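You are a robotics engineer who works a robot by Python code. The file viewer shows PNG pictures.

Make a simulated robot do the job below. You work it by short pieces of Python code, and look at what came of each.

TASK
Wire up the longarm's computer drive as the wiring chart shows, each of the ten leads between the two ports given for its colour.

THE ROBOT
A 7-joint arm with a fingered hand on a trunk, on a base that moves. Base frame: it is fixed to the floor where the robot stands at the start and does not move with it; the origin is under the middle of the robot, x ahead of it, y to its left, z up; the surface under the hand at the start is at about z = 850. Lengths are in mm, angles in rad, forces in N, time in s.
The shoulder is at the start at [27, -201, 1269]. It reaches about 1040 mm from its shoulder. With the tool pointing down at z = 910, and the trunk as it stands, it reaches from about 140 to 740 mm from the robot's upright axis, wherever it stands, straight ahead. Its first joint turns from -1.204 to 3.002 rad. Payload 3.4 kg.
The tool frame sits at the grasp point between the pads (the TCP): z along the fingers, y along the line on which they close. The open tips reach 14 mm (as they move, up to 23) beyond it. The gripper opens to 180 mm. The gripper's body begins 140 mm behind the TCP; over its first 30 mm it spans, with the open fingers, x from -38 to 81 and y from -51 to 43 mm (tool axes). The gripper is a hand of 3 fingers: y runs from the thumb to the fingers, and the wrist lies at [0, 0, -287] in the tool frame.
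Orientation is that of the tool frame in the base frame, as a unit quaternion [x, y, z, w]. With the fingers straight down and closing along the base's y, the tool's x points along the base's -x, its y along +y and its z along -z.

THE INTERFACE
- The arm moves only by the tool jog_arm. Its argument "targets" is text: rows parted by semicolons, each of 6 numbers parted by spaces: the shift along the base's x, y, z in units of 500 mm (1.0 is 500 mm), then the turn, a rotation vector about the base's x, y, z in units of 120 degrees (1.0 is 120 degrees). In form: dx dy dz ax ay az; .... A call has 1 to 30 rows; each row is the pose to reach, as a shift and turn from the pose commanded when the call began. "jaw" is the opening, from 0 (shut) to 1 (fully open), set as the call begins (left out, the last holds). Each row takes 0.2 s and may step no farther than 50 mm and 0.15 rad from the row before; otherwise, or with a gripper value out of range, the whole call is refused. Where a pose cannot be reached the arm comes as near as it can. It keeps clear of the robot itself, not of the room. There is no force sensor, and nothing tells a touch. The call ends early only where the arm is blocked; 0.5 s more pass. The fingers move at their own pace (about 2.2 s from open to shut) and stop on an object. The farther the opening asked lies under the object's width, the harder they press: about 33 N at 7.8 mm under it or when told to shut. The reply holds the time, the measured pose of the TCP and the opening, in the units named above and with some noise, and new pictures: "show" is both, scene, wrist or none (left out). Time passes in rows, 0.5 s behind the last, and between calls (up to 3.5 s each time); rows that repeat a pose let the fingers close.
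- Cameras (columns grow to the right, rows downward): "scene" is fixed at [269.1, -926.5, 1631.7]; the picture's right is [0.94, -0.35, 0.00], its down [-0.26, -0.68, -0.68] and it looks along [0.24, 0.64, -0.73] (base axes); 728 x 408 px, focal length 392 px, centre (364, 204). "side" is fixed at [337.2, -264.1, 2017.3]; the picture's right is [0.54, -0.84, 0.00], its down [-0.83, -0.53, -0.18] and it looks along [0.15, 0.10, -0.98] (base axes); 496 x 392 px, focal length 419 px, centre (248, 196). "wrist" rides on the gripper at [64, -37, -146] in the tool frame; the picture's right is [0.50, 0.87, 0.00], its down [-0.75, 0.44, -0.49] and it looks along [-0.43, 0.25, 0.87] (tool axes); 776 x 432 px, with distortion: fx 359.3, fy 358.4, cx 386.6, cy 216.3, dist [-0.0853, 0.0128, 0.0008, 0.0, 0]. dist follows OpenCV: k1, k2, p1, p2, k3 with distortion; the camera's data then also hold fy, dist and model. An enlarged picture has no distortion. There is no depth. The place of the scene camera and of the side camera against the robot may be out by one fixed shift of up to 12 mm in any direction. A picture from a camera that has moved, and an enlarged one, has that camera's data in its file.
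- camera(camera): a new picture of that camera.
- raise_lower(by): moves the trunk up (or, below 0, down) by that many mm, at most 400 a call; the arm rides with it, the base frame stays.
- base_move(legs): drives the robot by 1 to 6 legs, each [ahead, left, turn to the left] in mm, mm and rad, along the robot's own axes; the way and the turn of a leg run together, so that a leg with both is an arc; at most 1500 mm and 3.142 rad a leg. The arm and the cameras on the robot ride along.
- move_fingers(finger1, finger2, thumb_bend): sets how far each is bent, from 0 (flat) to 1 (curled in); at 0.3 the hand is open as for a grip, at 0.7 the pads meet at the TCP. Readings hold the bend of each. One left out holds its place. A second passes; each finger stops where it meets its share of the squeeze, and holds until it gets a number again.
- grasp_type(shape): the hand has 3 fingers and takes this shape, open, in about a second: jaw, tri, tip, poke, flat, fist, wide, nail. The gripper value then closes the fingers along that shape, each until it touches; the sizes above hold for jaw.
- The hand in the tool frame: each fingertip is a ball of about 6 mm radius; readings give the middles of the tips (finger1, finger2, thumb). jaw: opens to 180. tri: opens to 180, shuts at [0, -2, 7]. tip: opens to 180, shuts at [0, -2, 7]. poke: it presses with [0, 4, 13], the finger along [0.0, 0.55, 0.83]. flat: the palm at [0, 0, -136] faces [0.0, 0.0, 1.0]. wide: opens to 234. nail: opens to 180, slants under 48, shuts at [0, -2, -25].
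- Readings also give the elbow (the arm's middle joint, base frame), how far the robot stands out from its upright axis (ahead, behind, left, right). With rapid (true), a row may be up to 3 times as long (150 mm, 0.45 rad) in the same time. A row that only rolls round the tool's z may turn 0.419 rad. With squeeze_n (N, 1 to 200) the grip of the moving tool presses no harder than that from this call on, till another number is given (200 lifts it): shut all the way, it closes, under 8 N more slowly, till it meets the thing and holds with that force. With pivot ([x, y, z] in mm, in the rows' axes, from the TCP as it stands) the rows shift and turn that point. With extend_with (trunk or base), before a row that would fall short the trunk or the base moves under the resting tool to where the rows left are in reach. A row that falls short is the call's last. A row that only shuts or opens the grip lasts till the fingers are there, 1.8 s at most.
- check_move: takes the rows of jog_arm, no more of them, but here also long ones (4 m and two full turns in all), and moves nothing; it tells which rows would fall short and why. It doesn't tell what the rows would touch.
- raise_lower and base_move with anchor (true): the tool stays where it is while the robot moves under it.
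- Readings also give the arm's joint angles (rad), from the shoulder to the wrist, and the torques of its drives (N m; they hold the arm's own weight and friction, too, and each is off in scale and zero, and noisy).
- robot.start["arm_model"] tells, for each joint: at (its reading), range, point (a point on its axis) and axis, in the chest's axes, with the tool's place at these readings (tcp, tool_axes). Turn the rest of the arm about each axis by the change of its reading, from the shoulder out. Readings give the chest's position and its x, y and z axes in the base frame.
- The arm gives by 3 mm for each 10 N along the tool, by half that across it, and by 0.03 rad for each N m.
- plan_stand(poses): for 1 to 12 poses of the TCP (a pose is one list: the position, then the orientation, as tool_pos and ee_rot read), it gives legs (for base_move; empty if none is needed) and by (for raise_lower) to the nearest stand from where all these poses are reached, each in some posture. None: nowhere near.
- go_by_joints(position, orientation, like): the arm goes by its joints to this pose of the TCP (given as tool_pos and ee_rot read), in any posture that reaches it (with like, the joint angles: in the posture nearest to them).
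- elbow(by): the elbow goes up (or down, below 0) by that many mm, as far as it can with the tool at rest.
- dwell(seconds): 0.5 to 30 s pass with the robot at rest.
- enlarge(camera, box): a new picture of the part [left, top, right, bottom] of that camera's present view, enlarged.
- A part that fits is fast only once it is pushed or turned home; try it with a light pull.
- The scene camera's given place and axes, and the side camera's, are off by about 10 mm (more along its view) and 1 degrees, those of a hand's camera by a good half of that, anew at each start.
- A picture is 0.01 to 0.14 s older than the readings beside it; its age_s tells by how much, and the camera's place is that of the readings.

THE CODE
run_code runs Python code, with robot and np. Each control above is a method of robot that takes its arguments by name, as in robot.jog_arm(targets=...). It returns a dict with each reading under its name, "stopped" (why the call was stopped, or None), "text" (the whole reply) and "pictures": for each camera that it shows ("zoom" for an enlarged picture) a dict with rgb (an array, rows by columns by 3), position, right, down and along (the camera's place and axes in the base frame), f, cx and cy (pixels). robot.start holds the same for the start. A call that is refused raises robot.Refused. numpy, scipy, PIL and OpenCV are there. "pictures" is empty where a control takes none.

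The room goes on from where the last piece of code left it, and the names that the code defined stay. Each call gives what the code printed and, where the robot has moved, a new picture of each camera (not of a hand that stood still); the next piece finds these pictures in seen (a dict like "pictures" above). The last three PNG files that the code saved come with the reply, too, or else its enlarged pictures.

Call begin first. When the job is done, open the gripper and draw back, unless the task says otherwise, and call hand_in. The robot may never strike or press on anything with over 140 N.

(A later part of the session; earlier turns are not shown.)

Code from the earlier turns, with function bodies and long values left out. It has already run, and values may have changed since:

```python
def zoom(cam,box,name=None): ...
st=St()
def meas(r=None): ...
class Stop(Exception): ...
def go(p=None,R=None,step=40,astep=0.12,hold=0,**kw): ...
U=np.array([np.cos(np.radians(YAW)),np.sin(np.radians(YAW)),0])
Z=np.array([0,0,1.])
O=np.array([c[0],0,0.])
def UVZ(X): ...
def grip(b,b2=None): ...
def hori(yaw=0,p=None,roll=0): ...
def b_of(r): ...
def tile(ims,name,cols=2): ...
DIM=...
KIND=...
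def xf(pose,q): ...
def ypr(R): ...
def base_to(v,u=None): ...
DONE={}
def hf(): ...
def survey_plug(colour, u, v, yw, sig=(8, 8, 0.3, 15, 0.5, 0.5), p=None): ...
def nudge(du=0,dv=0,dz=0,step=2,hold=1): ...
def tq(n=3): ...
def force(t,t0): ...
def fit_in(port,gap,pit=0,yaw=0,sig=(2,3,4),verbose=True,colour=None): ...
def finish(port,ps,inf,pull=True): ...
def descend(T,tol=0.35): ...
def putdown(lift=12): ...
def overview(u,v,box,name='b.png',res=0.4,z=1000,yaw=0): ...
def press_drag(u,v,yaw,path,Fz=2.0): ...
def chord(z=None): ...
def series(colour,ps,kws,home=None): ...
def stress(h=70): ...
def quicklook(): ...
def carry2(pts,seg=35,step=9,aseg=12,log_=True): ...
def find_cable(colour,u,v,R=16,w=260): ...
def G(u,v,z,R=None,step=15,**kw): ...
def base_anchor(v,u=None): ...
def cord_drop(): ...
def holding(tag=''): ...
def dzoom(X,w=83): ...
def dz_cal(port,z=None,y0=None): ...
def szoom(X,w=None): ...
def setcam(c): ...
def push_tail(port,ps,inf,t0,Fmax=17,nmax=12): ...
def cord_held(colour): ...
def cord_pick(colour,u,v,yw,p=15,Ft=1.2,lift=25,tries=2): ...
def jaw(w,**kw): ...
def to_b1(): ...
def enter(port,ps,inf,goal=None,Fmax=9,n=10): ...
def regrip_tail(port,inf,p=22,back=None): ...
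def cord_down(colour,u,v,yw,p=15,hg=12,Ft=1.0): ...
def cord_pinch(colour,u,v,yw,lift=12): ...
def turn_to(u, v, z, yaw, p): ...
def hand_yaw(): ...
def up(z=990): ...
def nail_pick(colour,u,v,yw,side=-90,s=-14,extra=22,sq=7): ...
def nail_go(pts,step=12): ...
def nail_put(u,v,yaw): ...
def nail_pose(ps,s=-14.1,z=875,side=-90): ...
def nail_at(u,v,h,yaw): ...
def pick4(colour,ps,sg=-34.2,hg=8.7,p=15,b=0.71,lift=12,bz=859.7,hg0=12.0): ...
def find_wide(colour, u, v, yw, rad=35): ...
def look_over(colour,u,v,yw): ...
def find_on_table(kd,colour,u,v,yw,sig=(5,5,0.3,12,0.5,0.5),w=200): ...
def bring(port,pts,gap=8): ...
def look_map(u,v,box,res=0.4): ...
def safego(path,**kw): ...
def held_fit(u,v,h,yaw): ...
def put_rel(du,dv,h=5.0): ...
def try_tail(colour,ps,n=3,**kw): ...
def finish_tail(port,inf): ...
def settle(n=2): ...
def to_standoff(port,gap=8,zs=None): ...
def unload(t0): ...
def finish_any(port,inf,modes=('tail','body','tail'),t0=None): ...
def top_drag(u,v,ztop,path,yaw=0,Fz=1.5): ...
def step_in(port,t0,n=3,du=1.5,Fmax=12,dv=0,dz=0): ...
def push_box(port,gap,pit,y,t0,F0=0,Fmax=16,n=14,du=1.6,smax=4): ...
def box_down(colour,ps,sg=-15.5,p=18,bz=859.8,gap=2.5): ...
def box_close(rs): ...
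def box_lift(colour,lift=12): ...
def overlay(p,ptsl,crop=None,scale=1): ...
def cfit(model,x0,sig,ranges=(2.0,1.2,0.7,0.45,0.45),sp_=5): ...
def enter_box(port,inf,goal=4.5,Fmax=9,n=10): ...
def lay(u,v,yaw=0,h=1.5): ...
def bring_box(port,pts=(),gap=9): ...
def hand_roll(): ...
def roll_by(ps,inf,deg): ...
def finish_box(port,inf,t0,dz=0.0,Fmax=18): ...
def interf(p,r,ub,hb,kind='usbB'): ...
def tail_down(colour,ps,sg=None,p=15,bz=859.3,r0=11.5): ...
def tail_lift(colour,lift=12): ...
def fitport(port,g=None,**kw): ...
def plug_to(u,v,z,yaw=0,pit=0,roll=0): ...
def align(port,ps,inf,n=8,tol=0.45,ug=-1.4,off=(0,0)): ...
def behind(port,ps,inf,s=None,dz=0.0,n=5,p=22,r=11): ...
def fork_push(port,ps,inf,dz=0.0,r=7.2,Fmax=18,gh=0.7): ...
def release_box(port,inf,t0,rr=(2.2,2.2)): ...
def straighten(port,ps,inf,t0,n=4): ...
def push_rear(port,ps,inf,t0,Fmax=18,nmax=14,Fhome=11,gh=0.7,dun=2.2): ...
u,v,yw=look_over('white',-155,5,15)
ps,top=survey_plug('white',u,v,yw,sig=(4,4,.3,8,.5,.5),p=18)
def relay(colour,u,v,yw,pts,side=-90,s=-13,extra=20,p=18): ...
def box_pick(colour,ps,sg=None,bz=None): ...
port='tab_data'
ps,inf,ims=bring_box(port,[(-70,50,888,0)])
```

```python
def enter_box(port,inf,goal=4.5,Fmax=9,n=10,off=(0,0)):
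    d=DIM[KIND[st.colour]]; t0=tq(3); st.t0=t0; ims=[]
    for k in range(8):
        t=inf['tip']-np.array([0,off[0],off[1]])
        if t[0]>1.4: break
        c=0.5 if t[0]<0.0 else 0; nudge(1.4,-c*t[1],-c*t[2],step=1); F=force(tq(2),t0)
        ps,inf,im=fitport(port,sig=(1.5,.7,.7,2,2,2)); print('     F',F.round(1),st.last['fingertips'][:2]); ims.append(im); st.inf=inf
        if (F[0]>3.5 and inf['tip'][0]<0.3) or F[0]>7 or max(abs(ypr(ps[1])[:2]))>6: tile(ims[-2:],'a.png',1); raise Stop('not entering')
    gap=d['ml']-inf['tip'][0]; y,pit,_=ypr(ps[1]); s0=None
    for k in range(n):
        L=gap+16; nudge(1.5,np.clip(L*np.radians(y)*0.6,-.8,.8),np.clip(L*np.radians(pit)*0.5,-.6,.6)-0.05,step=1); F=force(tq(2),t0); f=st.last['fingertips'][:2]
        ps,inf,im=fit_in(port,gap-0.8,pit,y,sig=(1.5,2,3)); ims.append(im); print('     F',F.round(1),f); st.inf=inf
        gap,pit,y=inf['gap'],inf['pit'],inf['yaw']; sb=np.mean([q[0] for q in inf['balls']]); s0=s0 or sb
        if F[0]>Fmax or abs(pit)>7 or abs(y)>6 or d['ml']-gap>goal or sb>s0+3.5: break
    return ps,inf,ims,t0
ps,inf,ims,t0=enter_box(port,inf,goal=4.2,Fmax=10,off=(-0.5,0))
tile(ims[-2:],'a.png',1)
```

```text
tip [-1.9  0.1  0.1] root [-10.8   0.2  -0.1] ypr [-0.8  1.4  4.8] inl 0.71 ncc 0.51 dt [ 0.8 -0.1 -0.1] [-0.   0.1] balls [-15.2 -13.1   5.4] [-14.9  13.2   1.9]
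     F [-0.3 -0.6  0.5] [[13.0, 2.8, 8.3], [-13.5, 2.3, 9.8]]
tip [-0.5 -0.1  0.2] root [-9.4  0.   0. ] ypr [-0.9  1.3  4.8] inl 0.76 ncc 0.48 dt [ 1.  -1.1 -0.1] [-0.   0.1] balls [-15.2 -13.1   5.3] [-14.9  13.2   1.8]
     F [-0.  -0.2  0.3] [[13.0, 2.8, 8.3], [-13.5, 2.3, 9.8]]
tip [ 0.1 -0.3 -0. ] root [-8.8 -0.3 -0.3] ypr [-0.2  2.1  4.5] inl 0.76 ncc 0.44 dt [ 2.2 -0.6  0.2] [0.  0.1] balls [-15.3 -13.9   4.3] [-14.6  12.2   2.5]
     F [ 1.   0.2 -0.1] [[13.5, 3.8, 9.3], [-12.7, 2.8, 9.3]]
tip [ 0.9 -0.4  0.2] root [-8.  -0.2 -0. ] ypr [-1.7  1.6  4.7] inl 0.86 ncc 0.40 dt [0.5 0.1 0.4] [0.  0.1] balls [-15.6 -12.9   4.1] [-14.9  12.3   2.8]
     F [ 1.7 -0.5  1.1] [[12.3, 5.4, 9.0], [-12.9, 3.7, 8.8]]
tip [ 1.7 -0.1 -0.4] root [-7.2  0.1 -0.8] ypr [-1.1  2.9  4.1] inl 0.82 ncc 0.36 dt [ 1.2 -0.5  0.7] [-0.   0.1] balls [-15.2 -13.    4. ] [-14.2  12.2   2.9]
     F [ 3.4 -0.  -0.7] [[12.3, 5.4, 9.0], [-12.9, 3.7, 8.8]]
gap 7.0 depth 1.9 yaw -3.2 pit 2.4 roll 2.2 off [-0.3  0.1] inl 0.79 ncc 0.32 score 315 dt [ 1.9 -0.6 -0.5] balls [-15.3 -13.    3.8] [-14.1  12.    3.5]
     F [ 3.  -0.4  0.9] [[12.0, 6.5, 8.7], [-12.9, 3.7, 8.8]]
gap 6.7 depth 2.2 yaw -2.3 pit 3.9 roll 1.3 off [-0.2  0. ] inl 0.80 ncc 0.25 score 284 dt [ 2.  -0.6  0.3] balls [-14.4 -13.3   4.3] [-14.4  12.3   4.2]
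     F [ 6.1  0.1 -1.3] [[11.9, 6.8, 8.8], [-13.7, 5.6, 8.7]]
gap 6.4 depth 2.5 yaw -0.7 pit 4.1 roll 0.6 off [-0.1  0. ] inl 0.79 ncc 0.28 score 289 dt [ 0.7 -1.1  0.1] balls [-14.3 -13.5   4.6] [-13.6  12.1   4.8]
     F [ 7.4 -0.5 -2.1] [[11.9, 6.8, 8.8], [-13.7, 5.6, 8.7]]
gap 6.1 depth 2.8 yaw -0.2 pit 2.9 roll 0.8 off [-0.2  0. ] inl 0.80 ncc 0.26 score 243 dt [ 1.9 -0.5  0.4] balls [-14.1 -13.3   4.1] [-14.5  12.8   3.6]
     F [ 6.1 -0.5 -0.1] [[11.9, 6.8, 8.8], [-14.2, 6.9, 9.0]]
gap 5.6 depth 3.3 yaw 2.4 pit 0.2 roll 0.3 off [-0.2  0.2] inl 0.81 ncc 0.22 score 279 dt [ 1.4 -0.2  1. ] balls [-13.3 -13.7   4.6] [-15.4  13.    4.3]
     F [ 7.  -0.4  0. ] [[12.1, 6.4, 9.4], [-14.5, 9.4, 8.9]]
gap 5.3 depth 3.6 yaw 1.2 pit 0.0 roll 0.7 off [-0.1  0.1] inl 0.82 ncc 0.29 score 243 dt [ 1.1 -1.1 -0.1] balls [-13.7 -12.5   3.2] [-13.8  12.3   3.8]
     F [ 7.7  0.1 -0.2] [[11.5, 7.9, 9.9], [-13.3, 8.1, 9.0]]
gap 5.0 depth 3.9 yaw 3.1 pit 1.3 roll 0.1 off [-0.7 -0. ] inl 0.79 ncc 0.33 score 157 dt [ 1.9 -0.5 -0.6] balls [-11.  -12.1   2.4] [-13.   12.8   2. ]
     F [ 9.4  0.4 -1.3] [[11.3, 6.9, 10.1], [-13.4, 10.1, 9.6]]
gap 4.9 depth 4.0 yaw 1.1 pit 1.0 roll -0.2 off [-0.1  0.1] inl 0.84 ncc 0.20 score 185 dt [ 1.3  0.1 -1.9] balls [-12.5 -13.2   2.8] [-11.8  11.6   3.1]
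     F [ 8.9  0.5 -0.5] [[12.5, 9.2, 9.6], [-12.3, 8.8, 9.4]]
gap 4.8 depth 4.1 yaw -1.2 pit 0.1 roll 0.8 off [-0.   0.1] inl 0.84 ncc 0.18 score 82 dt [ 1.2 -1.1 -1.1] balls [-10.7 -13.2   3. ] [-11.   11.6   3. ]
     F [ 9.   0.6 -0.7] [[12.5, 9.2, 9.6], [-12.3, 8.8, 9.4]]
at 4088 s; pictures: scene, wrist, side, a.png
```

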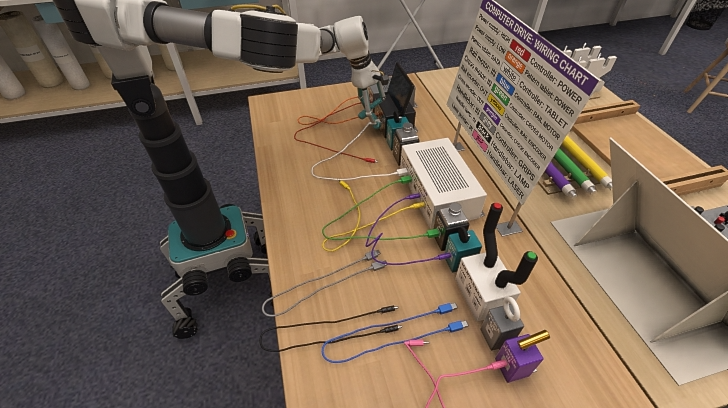

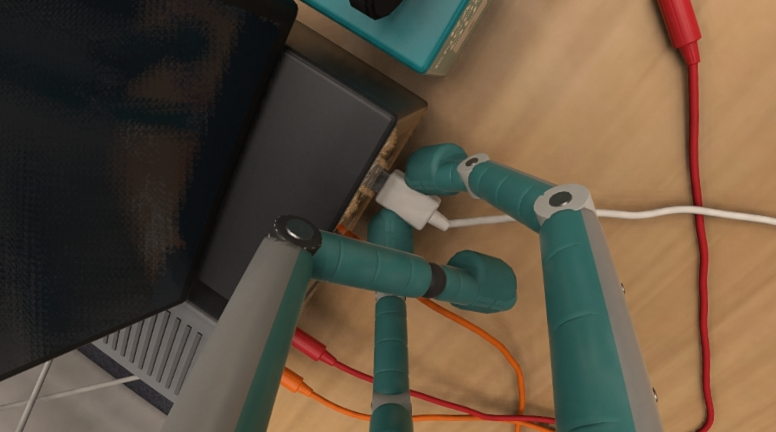

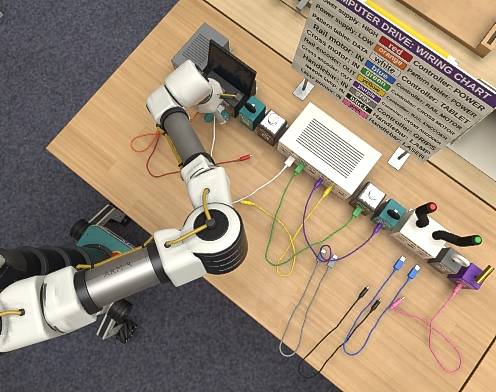

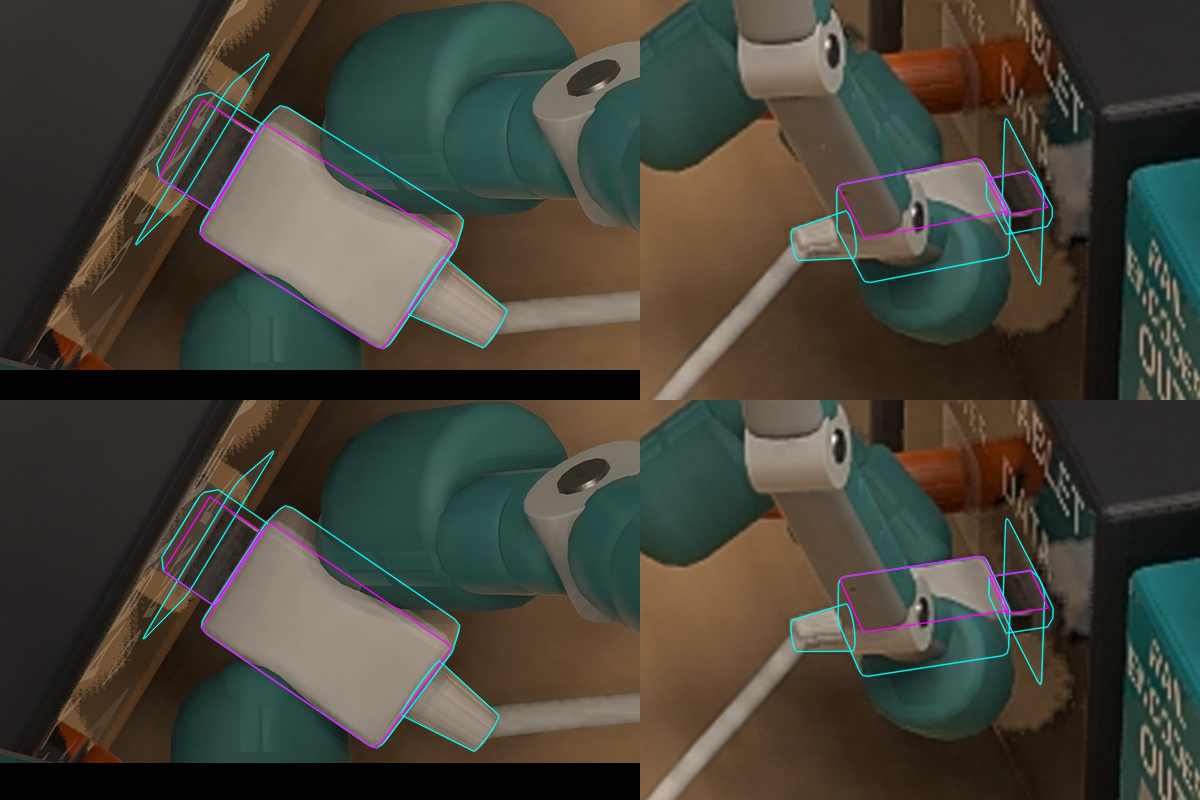

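```python
def release_box(port,inf,t0,rr=(4,4),dz=3):
    d=DIM[KIND[st.colour]]; unload(t0); sb=np.mean([q[0] for q in inf['balls']]); r0=(d['hw']+4)/0.866-2
    grip(0.68); grip(b_of(r0+rr[0]),b_of(r0+rr[1])); st.last=robot.dwell(seconds=0.5); print(st.last['fingertips'][:2])
    nudge(-31-sb,0,dz,step=3,hold=1)
    ps,inf,im=fit_in(port,inf['gap'],inf['pit']+1,inf['yaw'],sig=(1.5,3,3)); st.inf=inf
    if inf['score']<120: tile([im],'a.png',1); raise Stop('lost')
    return ps,inf,im
def fork_push(port,ps,inf,dz=1.0,r=7.2,Fmax=18,gh=0.7):
    ps,inf,im1=behind(port,ps,inf,dz=dz)
    t0=tq(3); st.t0=t0; grip(b_of(r)); print('  closed',st.last['fingertips'][:2],force(tq(2),t0).round(1))
    ps,inf,im2=fit_in(port,inf['gap'],inf['pit'],inf['yaw'],sig=(1,3,3))
    if max(abs(inf['yaw']),abs(inf['pit']))>4: ps,inf,_=straighten(port,ps,inf,t0)
    ps,inf,ims=push_rear(port,ps,inf,t0,Fmax=Fmax,gh=gh)
    if inf['gap']>gh: tile([im2,ims[-1]],'a.png',1); raise Stop('not home')
    unload(t0); nudge(-3,0,0,hold=0); grip(b_of(11)); go(st.p+Z*16-U*3,step=4); grip(b_of(20)); go(st.p-U*5+Z*8,hori(0,22),step=6,hold=1)
    ps,inf,im=fit_in(port,0.3,0,0,sig=(1.5,1.5,1.5)); DONE[port]=st.colour; tile([ims[-1],im],'a.png',1); st.inf=inf
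    return ps,inf
ps,inf,im=release_box(port,inf,t0)
ps,inf=fork_push(port,ps,inf)
```

```text
[[14.9, 7.7, 8.3], [-15.5, 9.8, 7.4]]
gap 5.1 depth 3.8 yaw -0.6 pit -3.3 roll 3.0 off [-0.3  0.1] inl 0.94 ncc 0.59 score 717 dt [-0.1 -0.7  0.5] balls [-33.3 -14.6   8. ] [-34.1  17.    5.4]
gap 5.2 depth 3.7 yaw -0.3 pit -3.8 roll 2.6 off [-0.4  0.1] inl 0.95 ncc 0.65 score 747 dt [ 1.3 -1.3  0.1] balls [-37.2 -10.3   3.2] [-37.9   9.    3.2]
gap 5.3 depth 3.6 yaw -1.0 pit -1.5 roll 3.0 off [-0.3 -0.1] inl 0.95 ncc 0.64 score 729 dt [ 0.6 -0.5  0.1] balls [-37.  -10.    2.1] [-37.9   9.3   1.9]
gap 5.3 depth 3.6 yaw -2.0 pit 0.6 roll 2.7 off [-0.3 -0.1] inl 0.94 ncc 0.63 score 769 dt [ 1.2 -1.   0.5] balls [-36.2 -10.2   2. ] [-37.4   9.1   2. ]
gap 5.3 depth 3.6 yaw -3.9 pit 2.8 roll 3.3 off [-0.2 -0.2] inl 0.95 ncc 0.64 score 768 dt [0.4 0.1 0.6] balls [-36.6 -10.2   2.4] [-38.4   9.    2.3]
gap 5.4 depth 3.5 yaw -4.7 pit 3.9 roll 3.4 off [-0.2 -0.1] inl 0.95 ncc 0.63 score 781 dt [ 1.7 -1.6  0.8] balls [-36.5  -9.6   1.7] [-38.5   9.6   1.6]
  closed [[7.8, 4.3, 7.5], [-8.3, 2.8, 7.0]] [ 0.3 -0.1  1.7]
gap 5.4 depth 3.5 yaw -6.2 pit 4.1 roll 3.5 off [-0.2 -0.1] inl 0.95 ncc 0.63 score 776 dt [ 2.2 -1.4  0.6] balls [-36.5  -7.7   2.6] [-37.5   7.6   0.6]
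gap 5.5 depth 3.4 yaw -3.9 pit 2.0 roll 3.4 off [-0.3 -0.1] inl 0.98 ncc 0.64 score 747 dt [ 1.4 -0.4  0.1] balls [-35.7  -8.3   3.8] [-36.6   6.7   1.2]
     F [ 1.4 -0.6  2.5] [[6.3, 4.2, 6.9], [-8.8, 4.8, 8.6]]
gap 5.4 depth 3.5 yaw -2.8 pit 1.7 roll 3.4 off [-0.3 -0.1] inl 0.96 ncc 0.63 score 728 dt [ 1.3 -1.1  0.2] balls [-35.5  -7.    4.2] [-37.2   5.9   2. ]
     F [ 2.5 -0.5  1. ] [[5.1, 4.3, 6.7], [-8.0, 5.9, 7.8]]
gap 5.6 depth 3.3 yaw -1.1 pit 4.9 roll 3.5 off [-0.5 -0.2] inl 0.99 ncc 0.61 score 700 dt [ 1.4 -1.  -0.1] balls [-34.4  -9.8   7.7] [-32.4   7.2   6.8]
     F [ 0.5 -0.4  1. ] [[8.8, 5.4, 6.0], [-8.2, 3.4, 6.6]]
gap 5.5 depth 3.4 yaw -0.3 pit 6.9 roll 3.1 off [-0.6 -0.3] inl 0.96 ncc 0.62 score 660 dt [ 1.8 -1.7  0.1] balls [-32.8  -7.1   8.4] [-32.3   5.7   5.9]
     F [ 2.3 -0.5  0.4] [[5.9, 4.0, 7.2], [-7.0, 4.1, 9.0]]
gap 5.5 depth 3.4 yaw -0.5 pit 7.7 roll 3.0 off [-0.5 -0.3] inl 0.95 ncc 0.61 score 684 dt [ 1.1 -0.9 -0.5] balls [-32.1  -7.3   9.1] [-32.8   4.9   6.7]
     F [ 4.9 -0.3 -0.3] [[5.9, 4.0, 7.2], [-6.4, 5.2, 8.8]]
gap 5.4 depth 3.5 yaw -1.2 pit 8.5 roll 2.9 off [-0.5 -0.3] inl 0.94 ncc 0.60 score 581 dt [ 0.8 -1.5  0.3] balls [-27.9 -12.7   9.8] [-32.1   6.5   6.7]
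     F [ 4.  -0.3 -0.3] [[10.1, 2.6, 7.7], [-9.2, 7.1, 9.0]]
Traceback (most recent call last):
  File "code318", line 19, in <module>
    ps,inf=fork_push(port,ps,inf)
           ~~~~~~~~~^^^^^^^^^^^^^
  File "code318", line 14, in fork_push
    if inf['gap']>gh: tile([im2,ims[-1]],'a.png',1); raise Stop('not home')
                                                     ^^^^^^^^^^^^^^^^^^^^^^
Stop: not home
at 4113 s; pictures: scene, wrist, side, a.png
```

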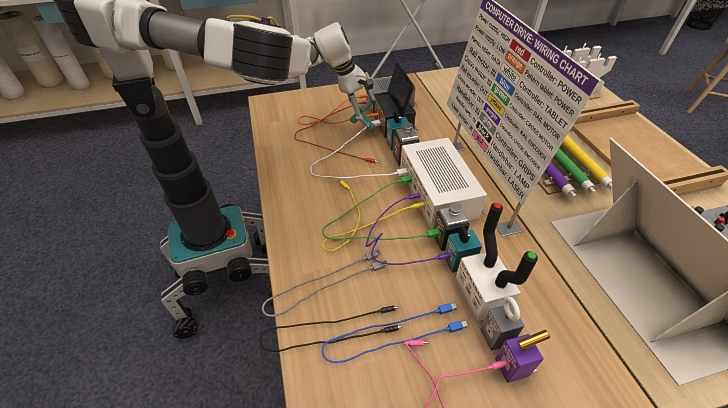

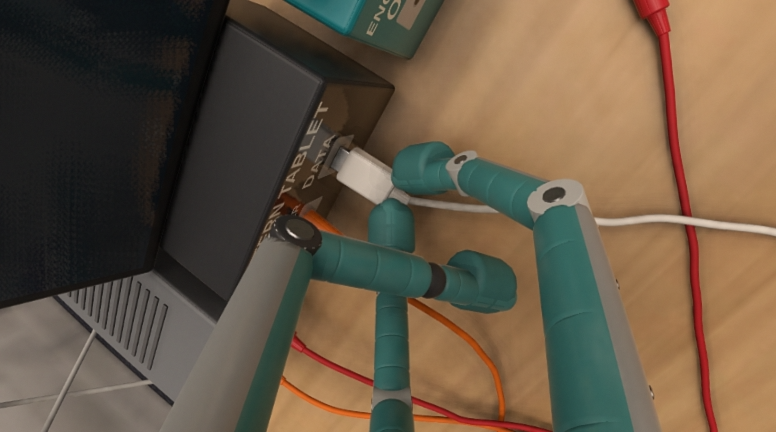

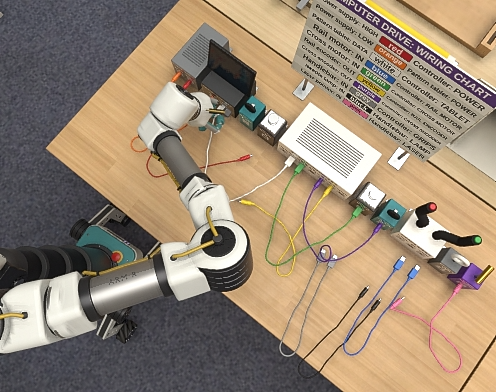

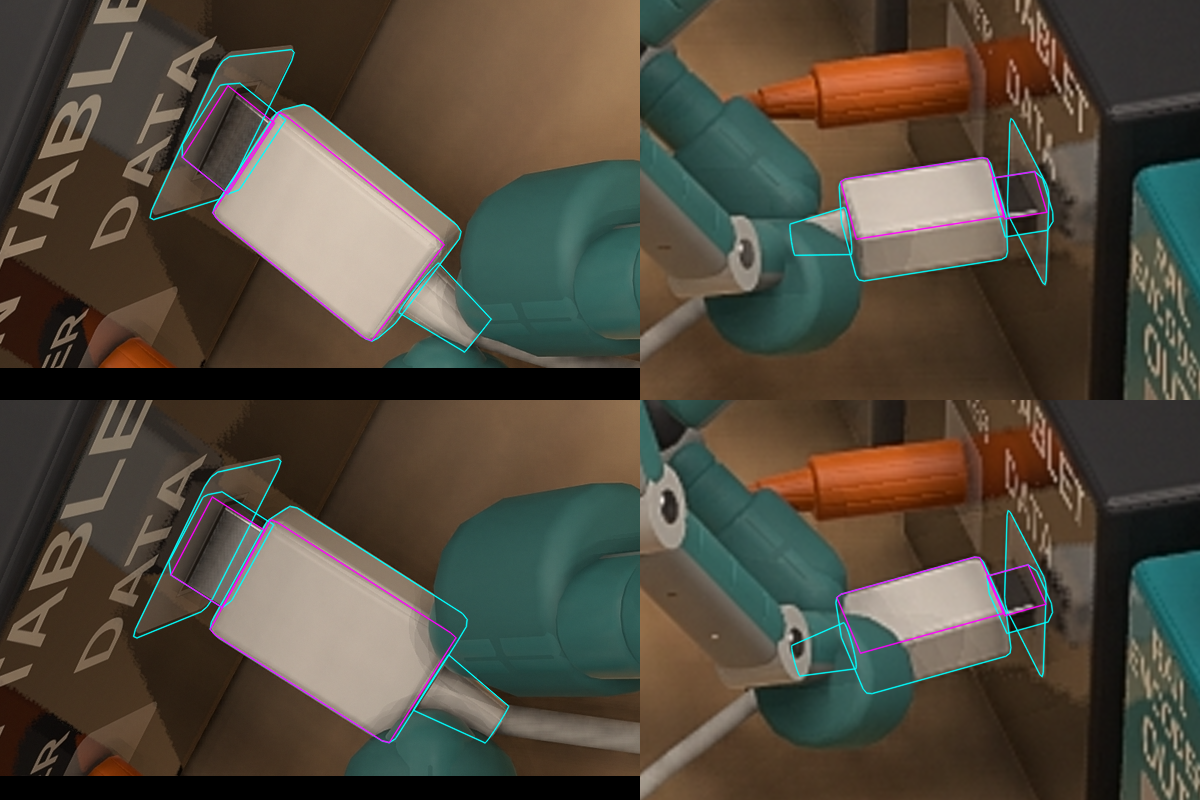

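```python
def behind(port,ps,inf,s=None,dz=0.0,n=5,p=22,r=11,hy=None):
    d=DIM[KIND[st.colour]]; s=s or -(d['L']+8.5)
    R=hori(np.clip(inf['yaw'],-4,4) if hy is None else hy,p); pp=np.array([0,4.0,7.2]); im=None
    for k in range(n):
        e=meas()[0]+inf['dt']-st.p; dl=xf(ps,[s,0,dz])-R.apply(pp)-e-st.p; q=UVZ(dl+O)
        if k>0 and abs(q[0])<2 and abs(q[1])<0.9 and abs(q[2])<0.6: break
        if k==0 and q[2]<-3: dl=dl+Z*1.5
        elif k>0: dl=dl*0.75
        go(st.p+dl,R,step=2,astep=0.04,hold=1)
        if k==0: grip(b_of(r))
        ps,inf,im=fit_in(port,inf['gap'],inf['pit'],inf['yaw'],sig=(1,2,2)); st.inf=inf
    return ps,inf,im
t0=st.t0; unload(t0); nudge(-2,0,0,hold=0); grip(b_of(13)); nudge(-3,0,0); 
ps,inf,im=fit_in(port,5.4,7,-1,sig=(1,2,2))
ps,inf,im1=behind(port,ps,inf,s=-35,dz=-2.0,hy=9,n=3,p=18)
t0=tq(3); st.t0=t0; grip(b_of(6.8)); print('  closed',st.last['fingertips'][:2],force(tq(2),t0).round(1))
ps,inf,im2=fit_in(port,inf['gap'],inf['pit'],inf['yaw'],sig=(1,3,3))
tile([im1,im2],'a.png',1)
```

```text
gap 5.1 depth 3.8 yaw 1.6 pit 5.6 roll 3.0 off [-0.5 -0.3] inl 0.93 ncc 0.62 score 787 dt [ 0.1 -0.5  1.2] balls [-40.7 -12.2   8.9] [-40.2   9.6   7.5]
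gap 5.2 depth 3.7 yaw 1.4 pit 5.6 roll 3.9 off [-0.6 -0.1] inl 0.95 ncc 0.61 score 747 dt [ 1.4 -1.1 -0.2] balls [-35.   -9.1  -0.9] [-37.1   9.2  -2.6]
  closed [[6.3, 3.6, 4.7], [-6.6, 3.9, 7.2]] [ 0.7 -0.2  0.2]
gap 5.4 depth 3.5 yaw 1.2 pit -0.8 roll 3.3 off [-0.4 -0.1] inl 0.97 ncc 0.59 score 783 dt [ 1.5 -1.  -0.1] balls [-32.9  -5.7  -7.5] [-33.8  12.6  -7. ]
at 4125 s; pictures: scene, wrist, side, a.png
```

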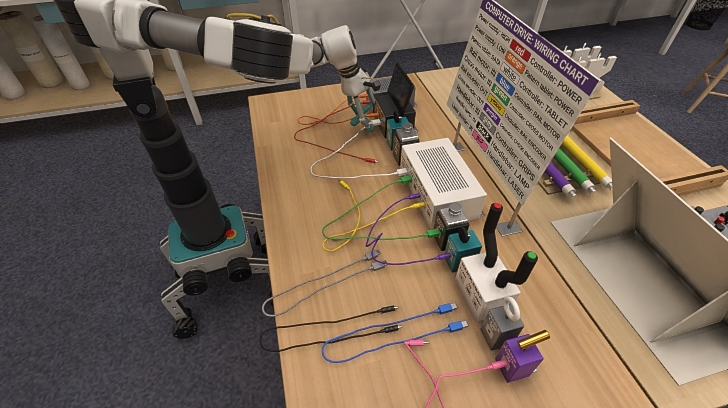

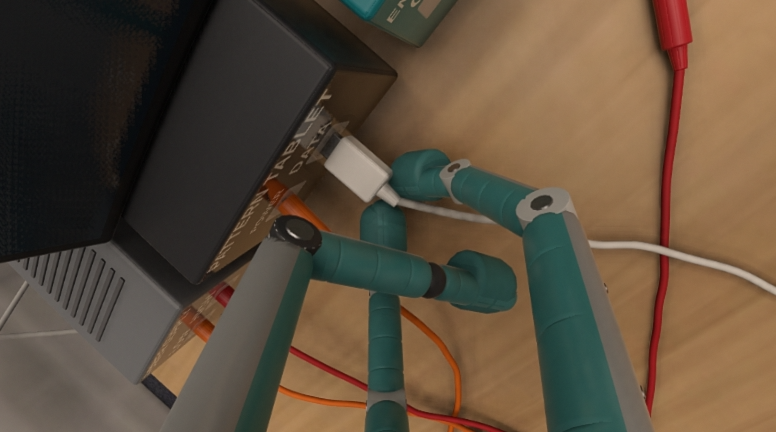

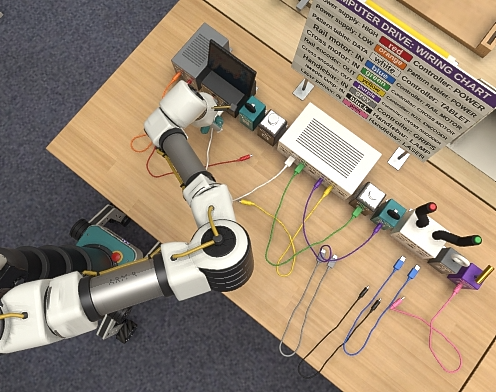

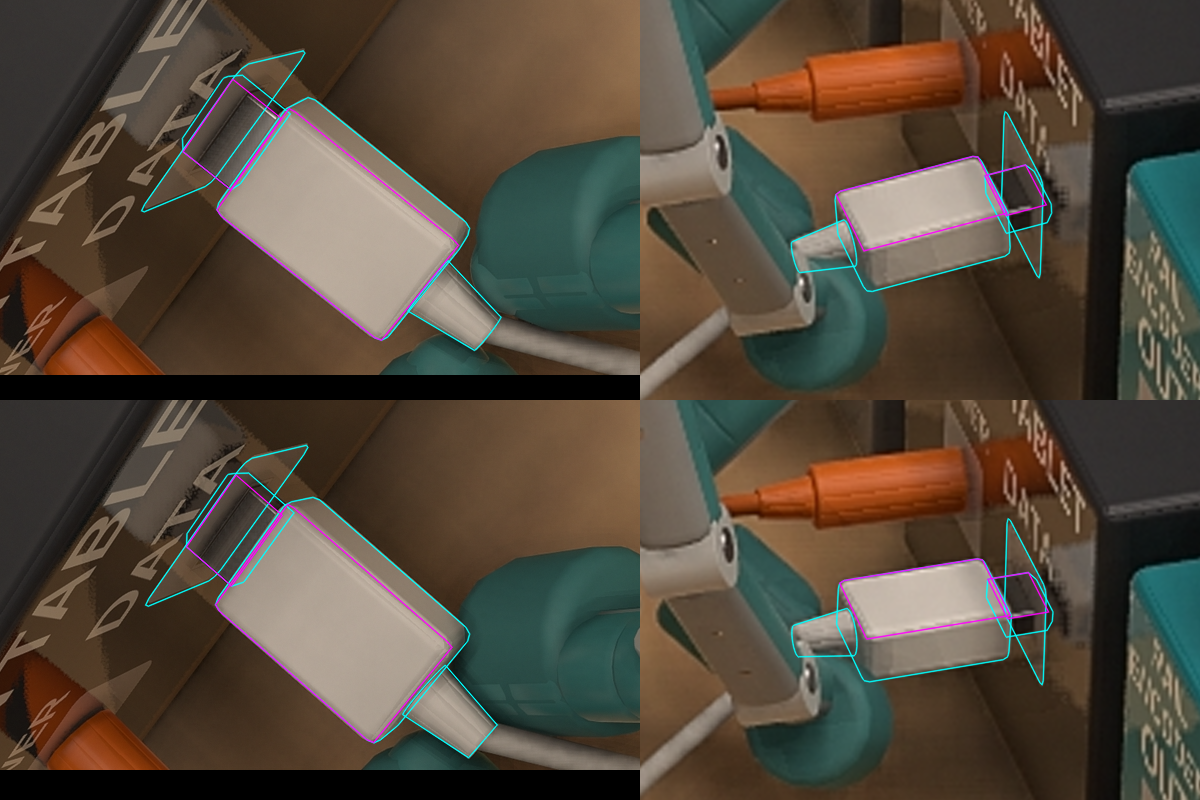

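```python
grip(b_of(10.5)); st.last=robot.dwell(seconds=0.5)
ps,inf,im=fit_in(port,inf['gap'],inf['pit'],inf['yaw'],sig=(1,3,3))
ps,inf,im1=behind(port,ps,inf,s=-35,dz=0.3,hy=4,n=4,p=18,r=10.5)
t0=tq(3); st.t0=t0; grip(b_of(8.0)); print('  closed',st.last['fingertips'][:2],force(tq(2),t0).round(1))
ps,inf,im2=fit_in(port,inf['gap'],inf['pit'],inf['yaw'],sig=(1,3,3))
tile([im1,im2],'a.png',1)
```

```text
gap 5.5 depth 3.4 yaw 1.6 pit -1.2 roll 3.1 off [-0.5 -0.1] inl 0.93 ncc 0.60 score 798 dt [ 1.4 -1.2 -0.1] balls [-35.2  -9.6  -6.6] [-35.3   8.7  -8.8]
gap 5.5 depth 3.4 yaw 1.3 pit -1.3 roll 3.2 off [-0.6 -0.1] inl 0.95 ncc 0.58 score 812 dt [ 1.1 -1.  -0.6] balls [-37.   -9.6   0.8] [-35.6   8.6  -1.4]
  closed [[8.2, 4.0, 8.1], [-7.7, 4.5, 6.4]] [ 2.9  0.1 -0.7]
gap 5.6 depth 3.3 yaw 0.8 pit -3.1 roll 3.3 off [-0.4 -0. ] inl 0.95 ncc 0.58 score 771 dt [ 1.  -1.  -0.2] balls [-34.5  -8.8  -0.6] [-35.7   7.4   0.6]
at 4131 s; pictures: scene, wrist, side, a.png
```

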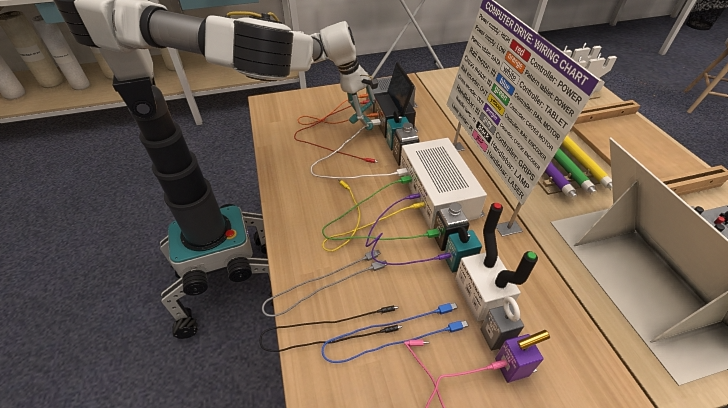

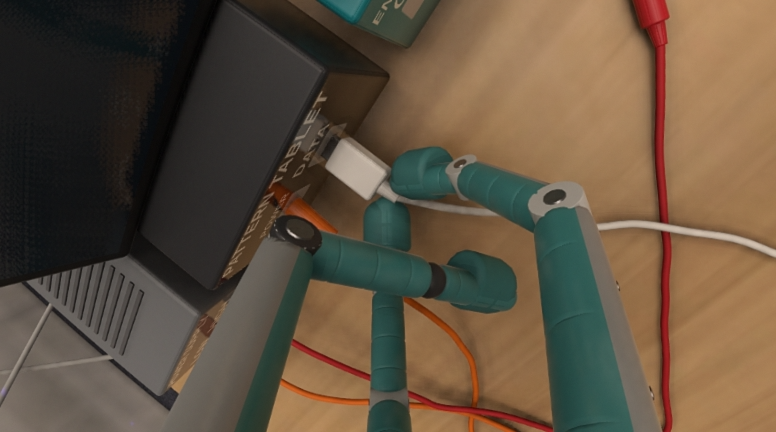

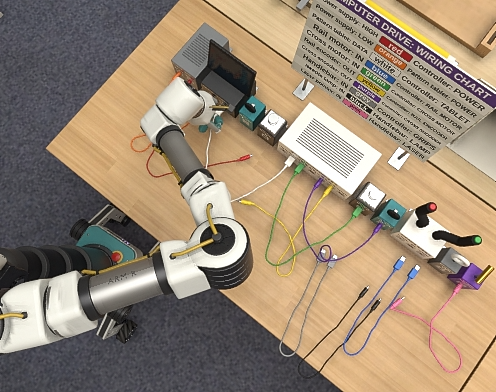

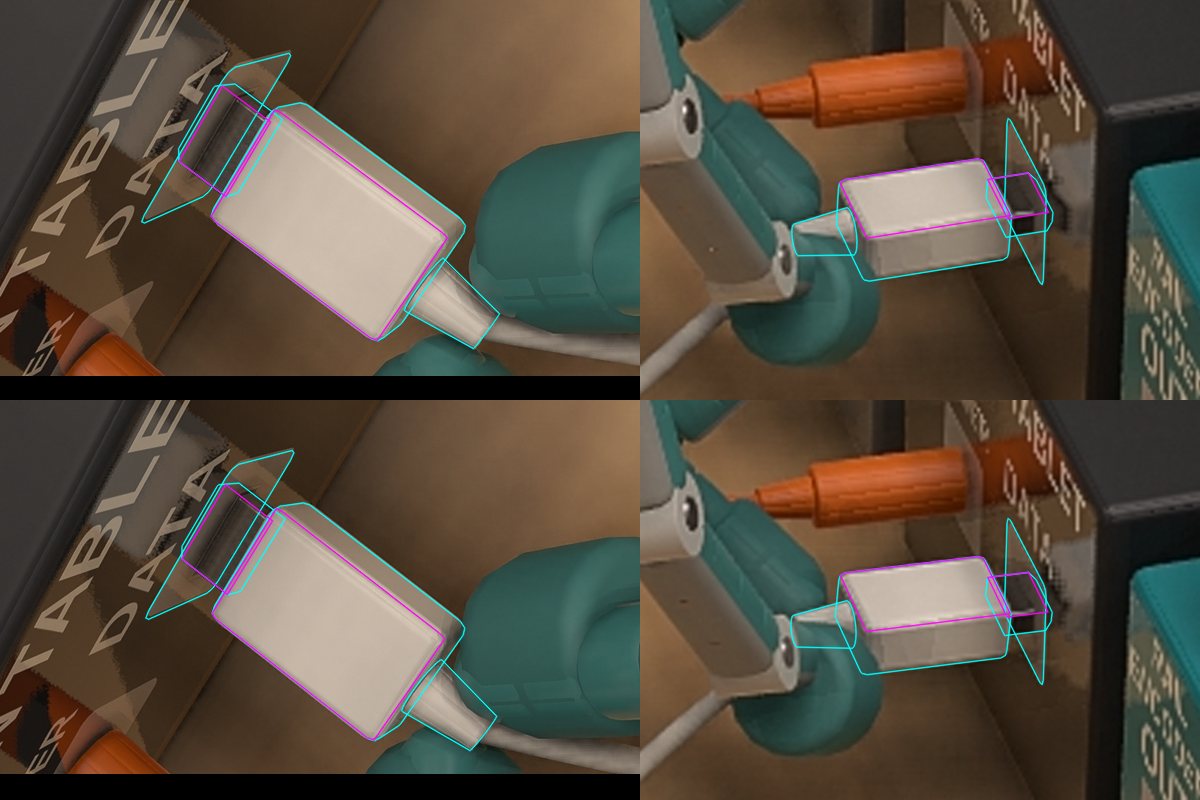

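```python
def fork_end(port,ps,inf,t0,Fmax=18,gh=0.7):
    ps,inf,ims=push_rear(port,ps,inf,t0,Fmax=Fmax,gh=gh)
    if inf['gap']>gh: tile(ims[-2:],'a.png',1); raise Stop('not home')
    unload(t0); nudge(-3,0,0,hold=0); grip(b_of(11)); go(st.p+Z*16-U*3,step=4); grip(b_of(20)); go(st.p-U*5+Z*8,hori(0,22),step=6,hold=1)
    ps,inf,im=fit_in(port,0.3,0,0,sig=(1.5,1.5,1.5)); DONE[port]=st.colour; tile([ims[-1],im],'a.png',1); st.inf=inf
    return ps,inf
ps,inf=fork_end(port,ps,inf,t0)
```

```text
gap 5.6 depth 3.3 yaw 1.0 pit -3.1 roll 3.3 off [-0.5  0. ] inl 0.97 ncc 0.57 score 763 dt [ 1.  -1.1 -0.2] balls [-33.9  -8.6  -0.6] [-35.    7.7   0.7]
     F [ 4.6  0.8 -2.4] [[8.2, 4.0, 8.1], [-8.0, 3.5, 5.9]]
gap 5.5 depth 3.4 yaw 1.1 pit -1.8 roll 3.5 off [-0.5 -0.1] inl 0.96 ncc 0.57 score 755 dt [ 2.1 -1.7  0.3] balls [-34.1  -8.2   0.3] [-35.5   7.    0. ]
     F [ 4.3  0.6 -1.6] [[8.2, 4.5, 6.7], [-7.1, 4.8, 5.9]]
gap 5.4 depth 3.5 yaw 1.4 pit -1.0 roll 3.5 off [-0.5 -0.1] inl 0.97 ncc 0.56 score 771 dt [ 1.5 -1.3 -0.2] balls [-31.9  -8.2   0.4] [-34.2   7.3  -1.3]
     F [ 5.3  1.  -0.9] [[8.2, 4.5, 6.7], [-7.4, 6.2, 6.9]]
gap 5.0 depth 3.9 yaw -0.6 pit -0.0 roll 2.8 off [-0.4 -0.1] inl 0.98 ncc 0.57 score 701 dt [ 0.8  0.2 -0.1] balls [-31.3  -7.6  -1. ] [-31.1   9.2  -1.8]
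     F [9.6 0.  0.1] [[6.8, 3.3, 7.1], [-9.9, 1.8, 7.6]]
gap 4.5 depth 4.4 yaw 2.6 pit 2.7 roll 3.9 off [-0.6 -0.2] inl 0.98 ncc 0.60 score 684 dt [ 1.1 -0.4 -0.4] balls [-32.   -8.2  -0.9] [-32.4   8.2  -1.4]
     F [ 7.8  0.4 -0.3] [[9.2, 9.0, 8.7], [-7.1, 8.8, 8.1]]
gap 0.6 depth 8.3 yaw 0.0 pit -1.3 roll 2.3 off [-0.3  0. ] inl 0.98 ncc 0.55 score 592 dt [ 1.7 -0.5  0.3] balls [-30.9  -8.5   0.3] [-31.7   6.8  -1.9]
     F [10.4  0.7  0.5] [[8.0, 1.8, 6.5], [-7.4, 2.0, 8.2]]
gap 0.3 depth 8.6 yaw 0.4 pit -0.5 roll 2.3 off [-0.5 -0. ] inl 0.99 ncc 0.52 score 541 dt [ 1.8 -1.1  0.2] balls [-31.1  -7.8  -1. ] [-31.1   7.3  -2.7]
     F [12.4  1.2 -0.9] [[7.7, 2.6, 6.8], [-7.4, 2.0, 8.2]]
gap 0.4 depth 8.5 yaw 0.9 pit -1.6 roll 1.3 off [-0.3 -0.1] inl 0.91 ncc 0.66 score 732 dt [ 0.6 -0.9 -0.4] balls [-55.2 -18.2  21.7] [-53.7  20.6  20.9]
at 4149 s; pictures: scene, wrist, side, a.png
```

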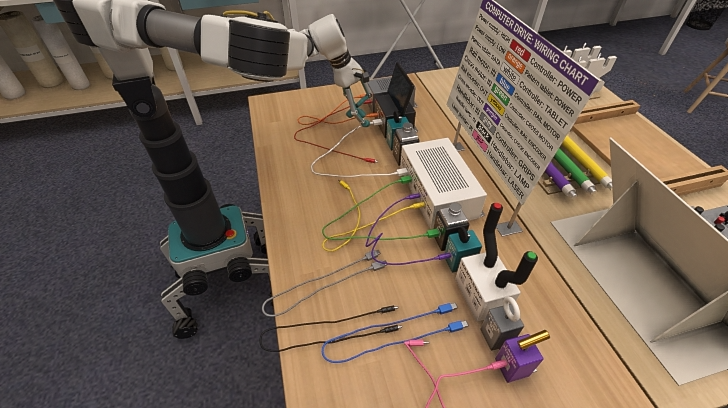

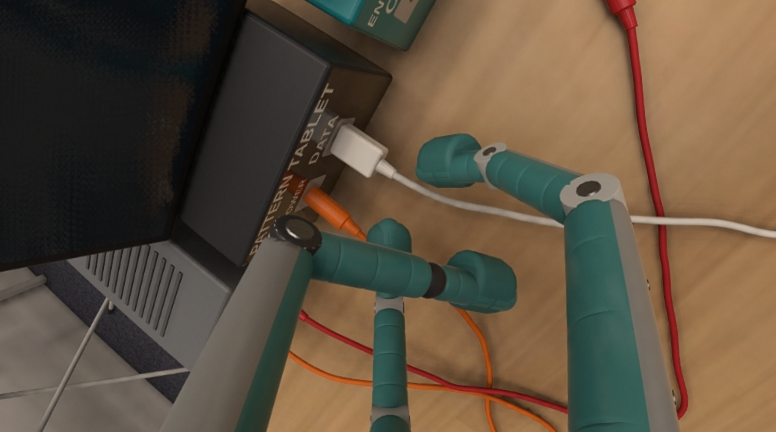

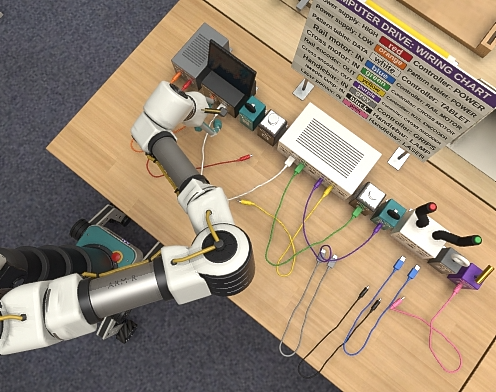

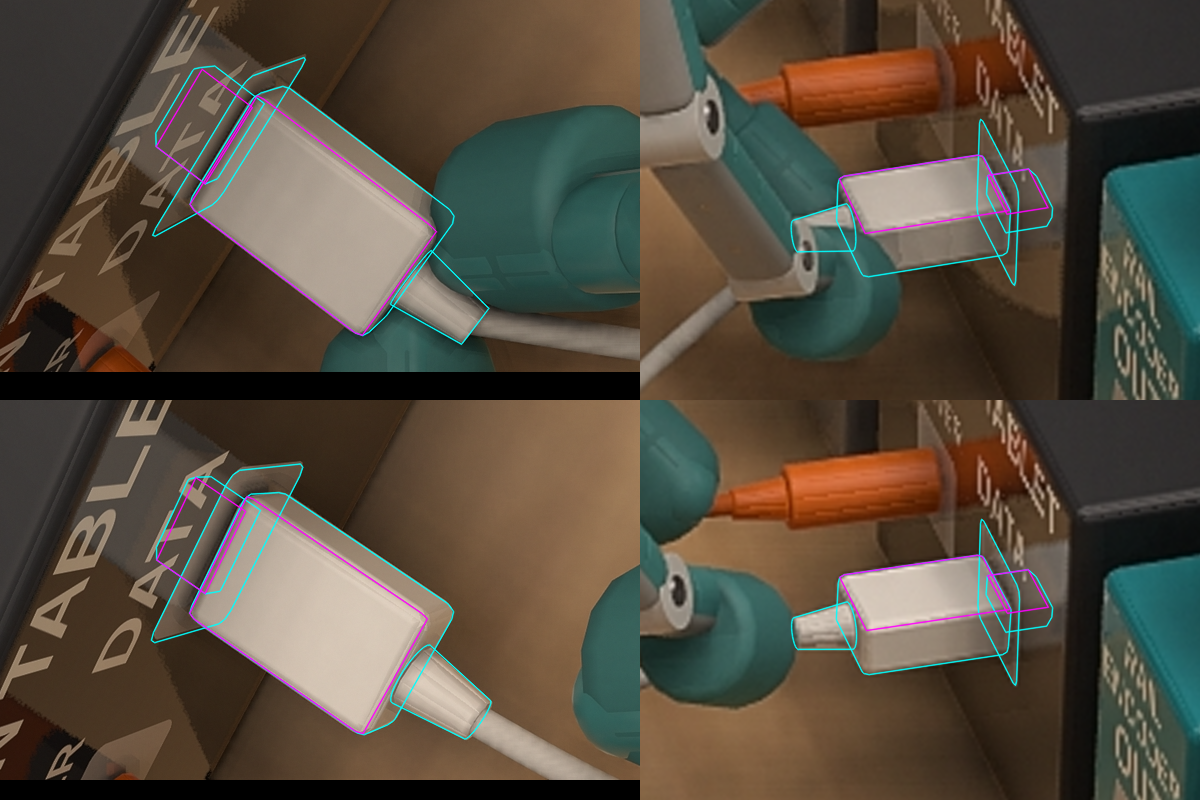

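```python
go(st.p+Z*40-U*30,step=15); up(); base_to(-10,-700); st.kb=None
overview(-140,-110,(10,-330,60,-280),z=990,res=0.35,yaw=-15)
print(find_wide('red',-75,-85,-45,rad=40))
```

```text
base None [-8.8, 63.1, -0.004] (array([-696.25,   -6.07]), -0.004) tool [ -90.64 -135.17  990.2 ]
blobs [[12.0, -64.0, -91.0, -31.0]]
(np.float64(-64.46410930489249), np.float64(-90.56584310767516), np.float64(-31.121304627517105))
at 4160 s; pictures: scene, wrist, side, b.png
```

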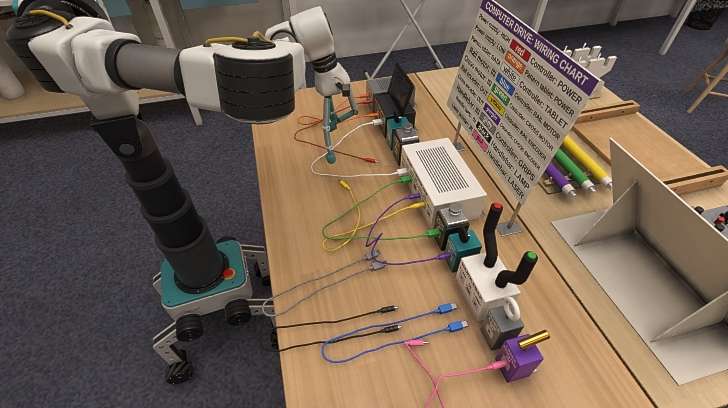

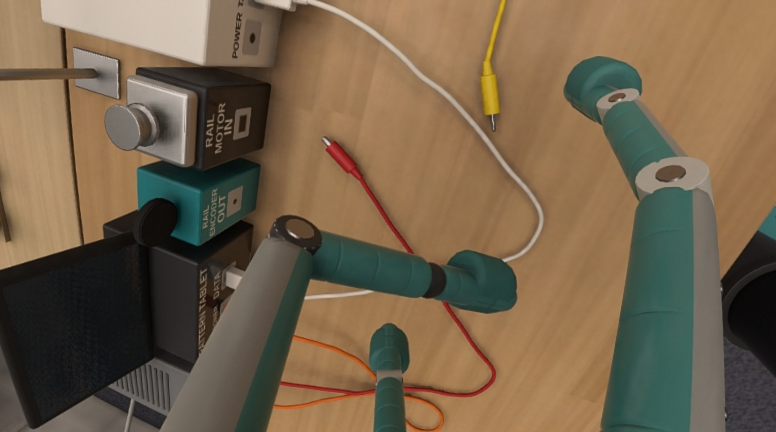

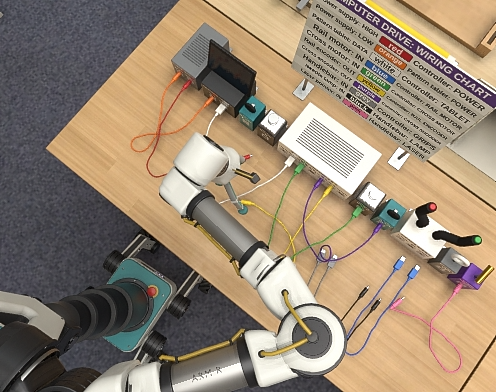

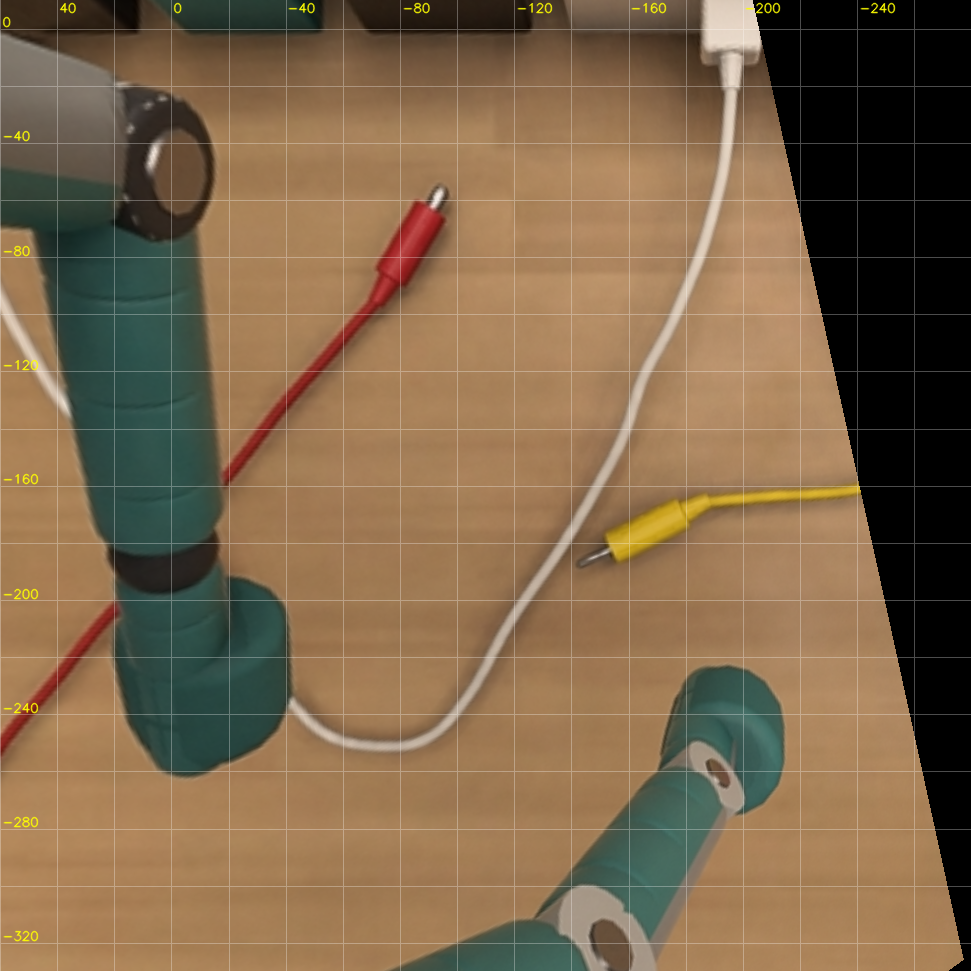

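```python
def round_pick(colour,ps,sg=-19,p=18,bz=859.6):
    ps=box_down(colour,ps,sg=sg,p=p,bz=bz)
    box_close([9.5]); grip(0.71); print(st.last['fingertips'][:2]); st.dbg.append(zoom('wrist',[300,135,480,236]))
    ps,ims=box_lift(colour)
    if ps is None or st.frac<0.6 or ps[0][2]<861: tile(st.dbg[1:]+ims,'a.png',2); raise Stop('poor pinch')
    st.dbg+=ims
    return ps
port='c_power'
ps,top=survey_plug('red',-64,-90.5,-31,sig=(4,4,.3,8,.5,.5),p=18)
ps=round_pick('red',ps)
carry2([(-45,-125,876,-30),(-30,-160,884,-20)],seg=20,step=6,aseg=6)
tile(st.dbg[1:]+[st.wq],'a.png',2)
```

```text
red at [-63.5 -91.5 856.3] yaw -30.9 inl 0.75 score 365
  blocked area left/right mm2 [0.0, 0.0]
red at [-64.2 -91.4 855.9] yaw -31.0 inl 0.72 score 356
red at [-64.3 -92.8 856.1] yaw -30.8 inl 0.68 score 367
  balls [[-20.4, -16.1, 3.7], [-20.7, 14.7, 2.7]] mid [-20.5  -0.7   3.2] dyaw 0.2 bz 859.4
red at [-64.5 -90.5 855.9] yaw -30.8 inl 0.69 score 346
  balls [[-21.1, -15.7, 3.0], [-21.3, 15.1, 2.0]] mid [-21.2  -0.3   2.5] dyaw 0.2 bz 859.3
  r 9.5 [[9.0, 4.5, 6.1], [-10.5, 5.7, 5.9]]
[[7.3, -0.6, 8.5], [-8.6, 0.0, 8.5]]
plug [-60.3 -95.6 865.5] ypr [-36.8   2.5   0. ] inl 0.73 balls [-18.4  -9.    6.6] [-19.5   7.5   6.6]
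frac 0.88 relyaw -5.8 [[8.3, 2.3, 9.2], [-8.2, 1.8, 9.5]]
relyaw [-6.8, -7.5, -7.6, -8.4]
at 4183 s; pictures: scene, wrist, side, a.png
```

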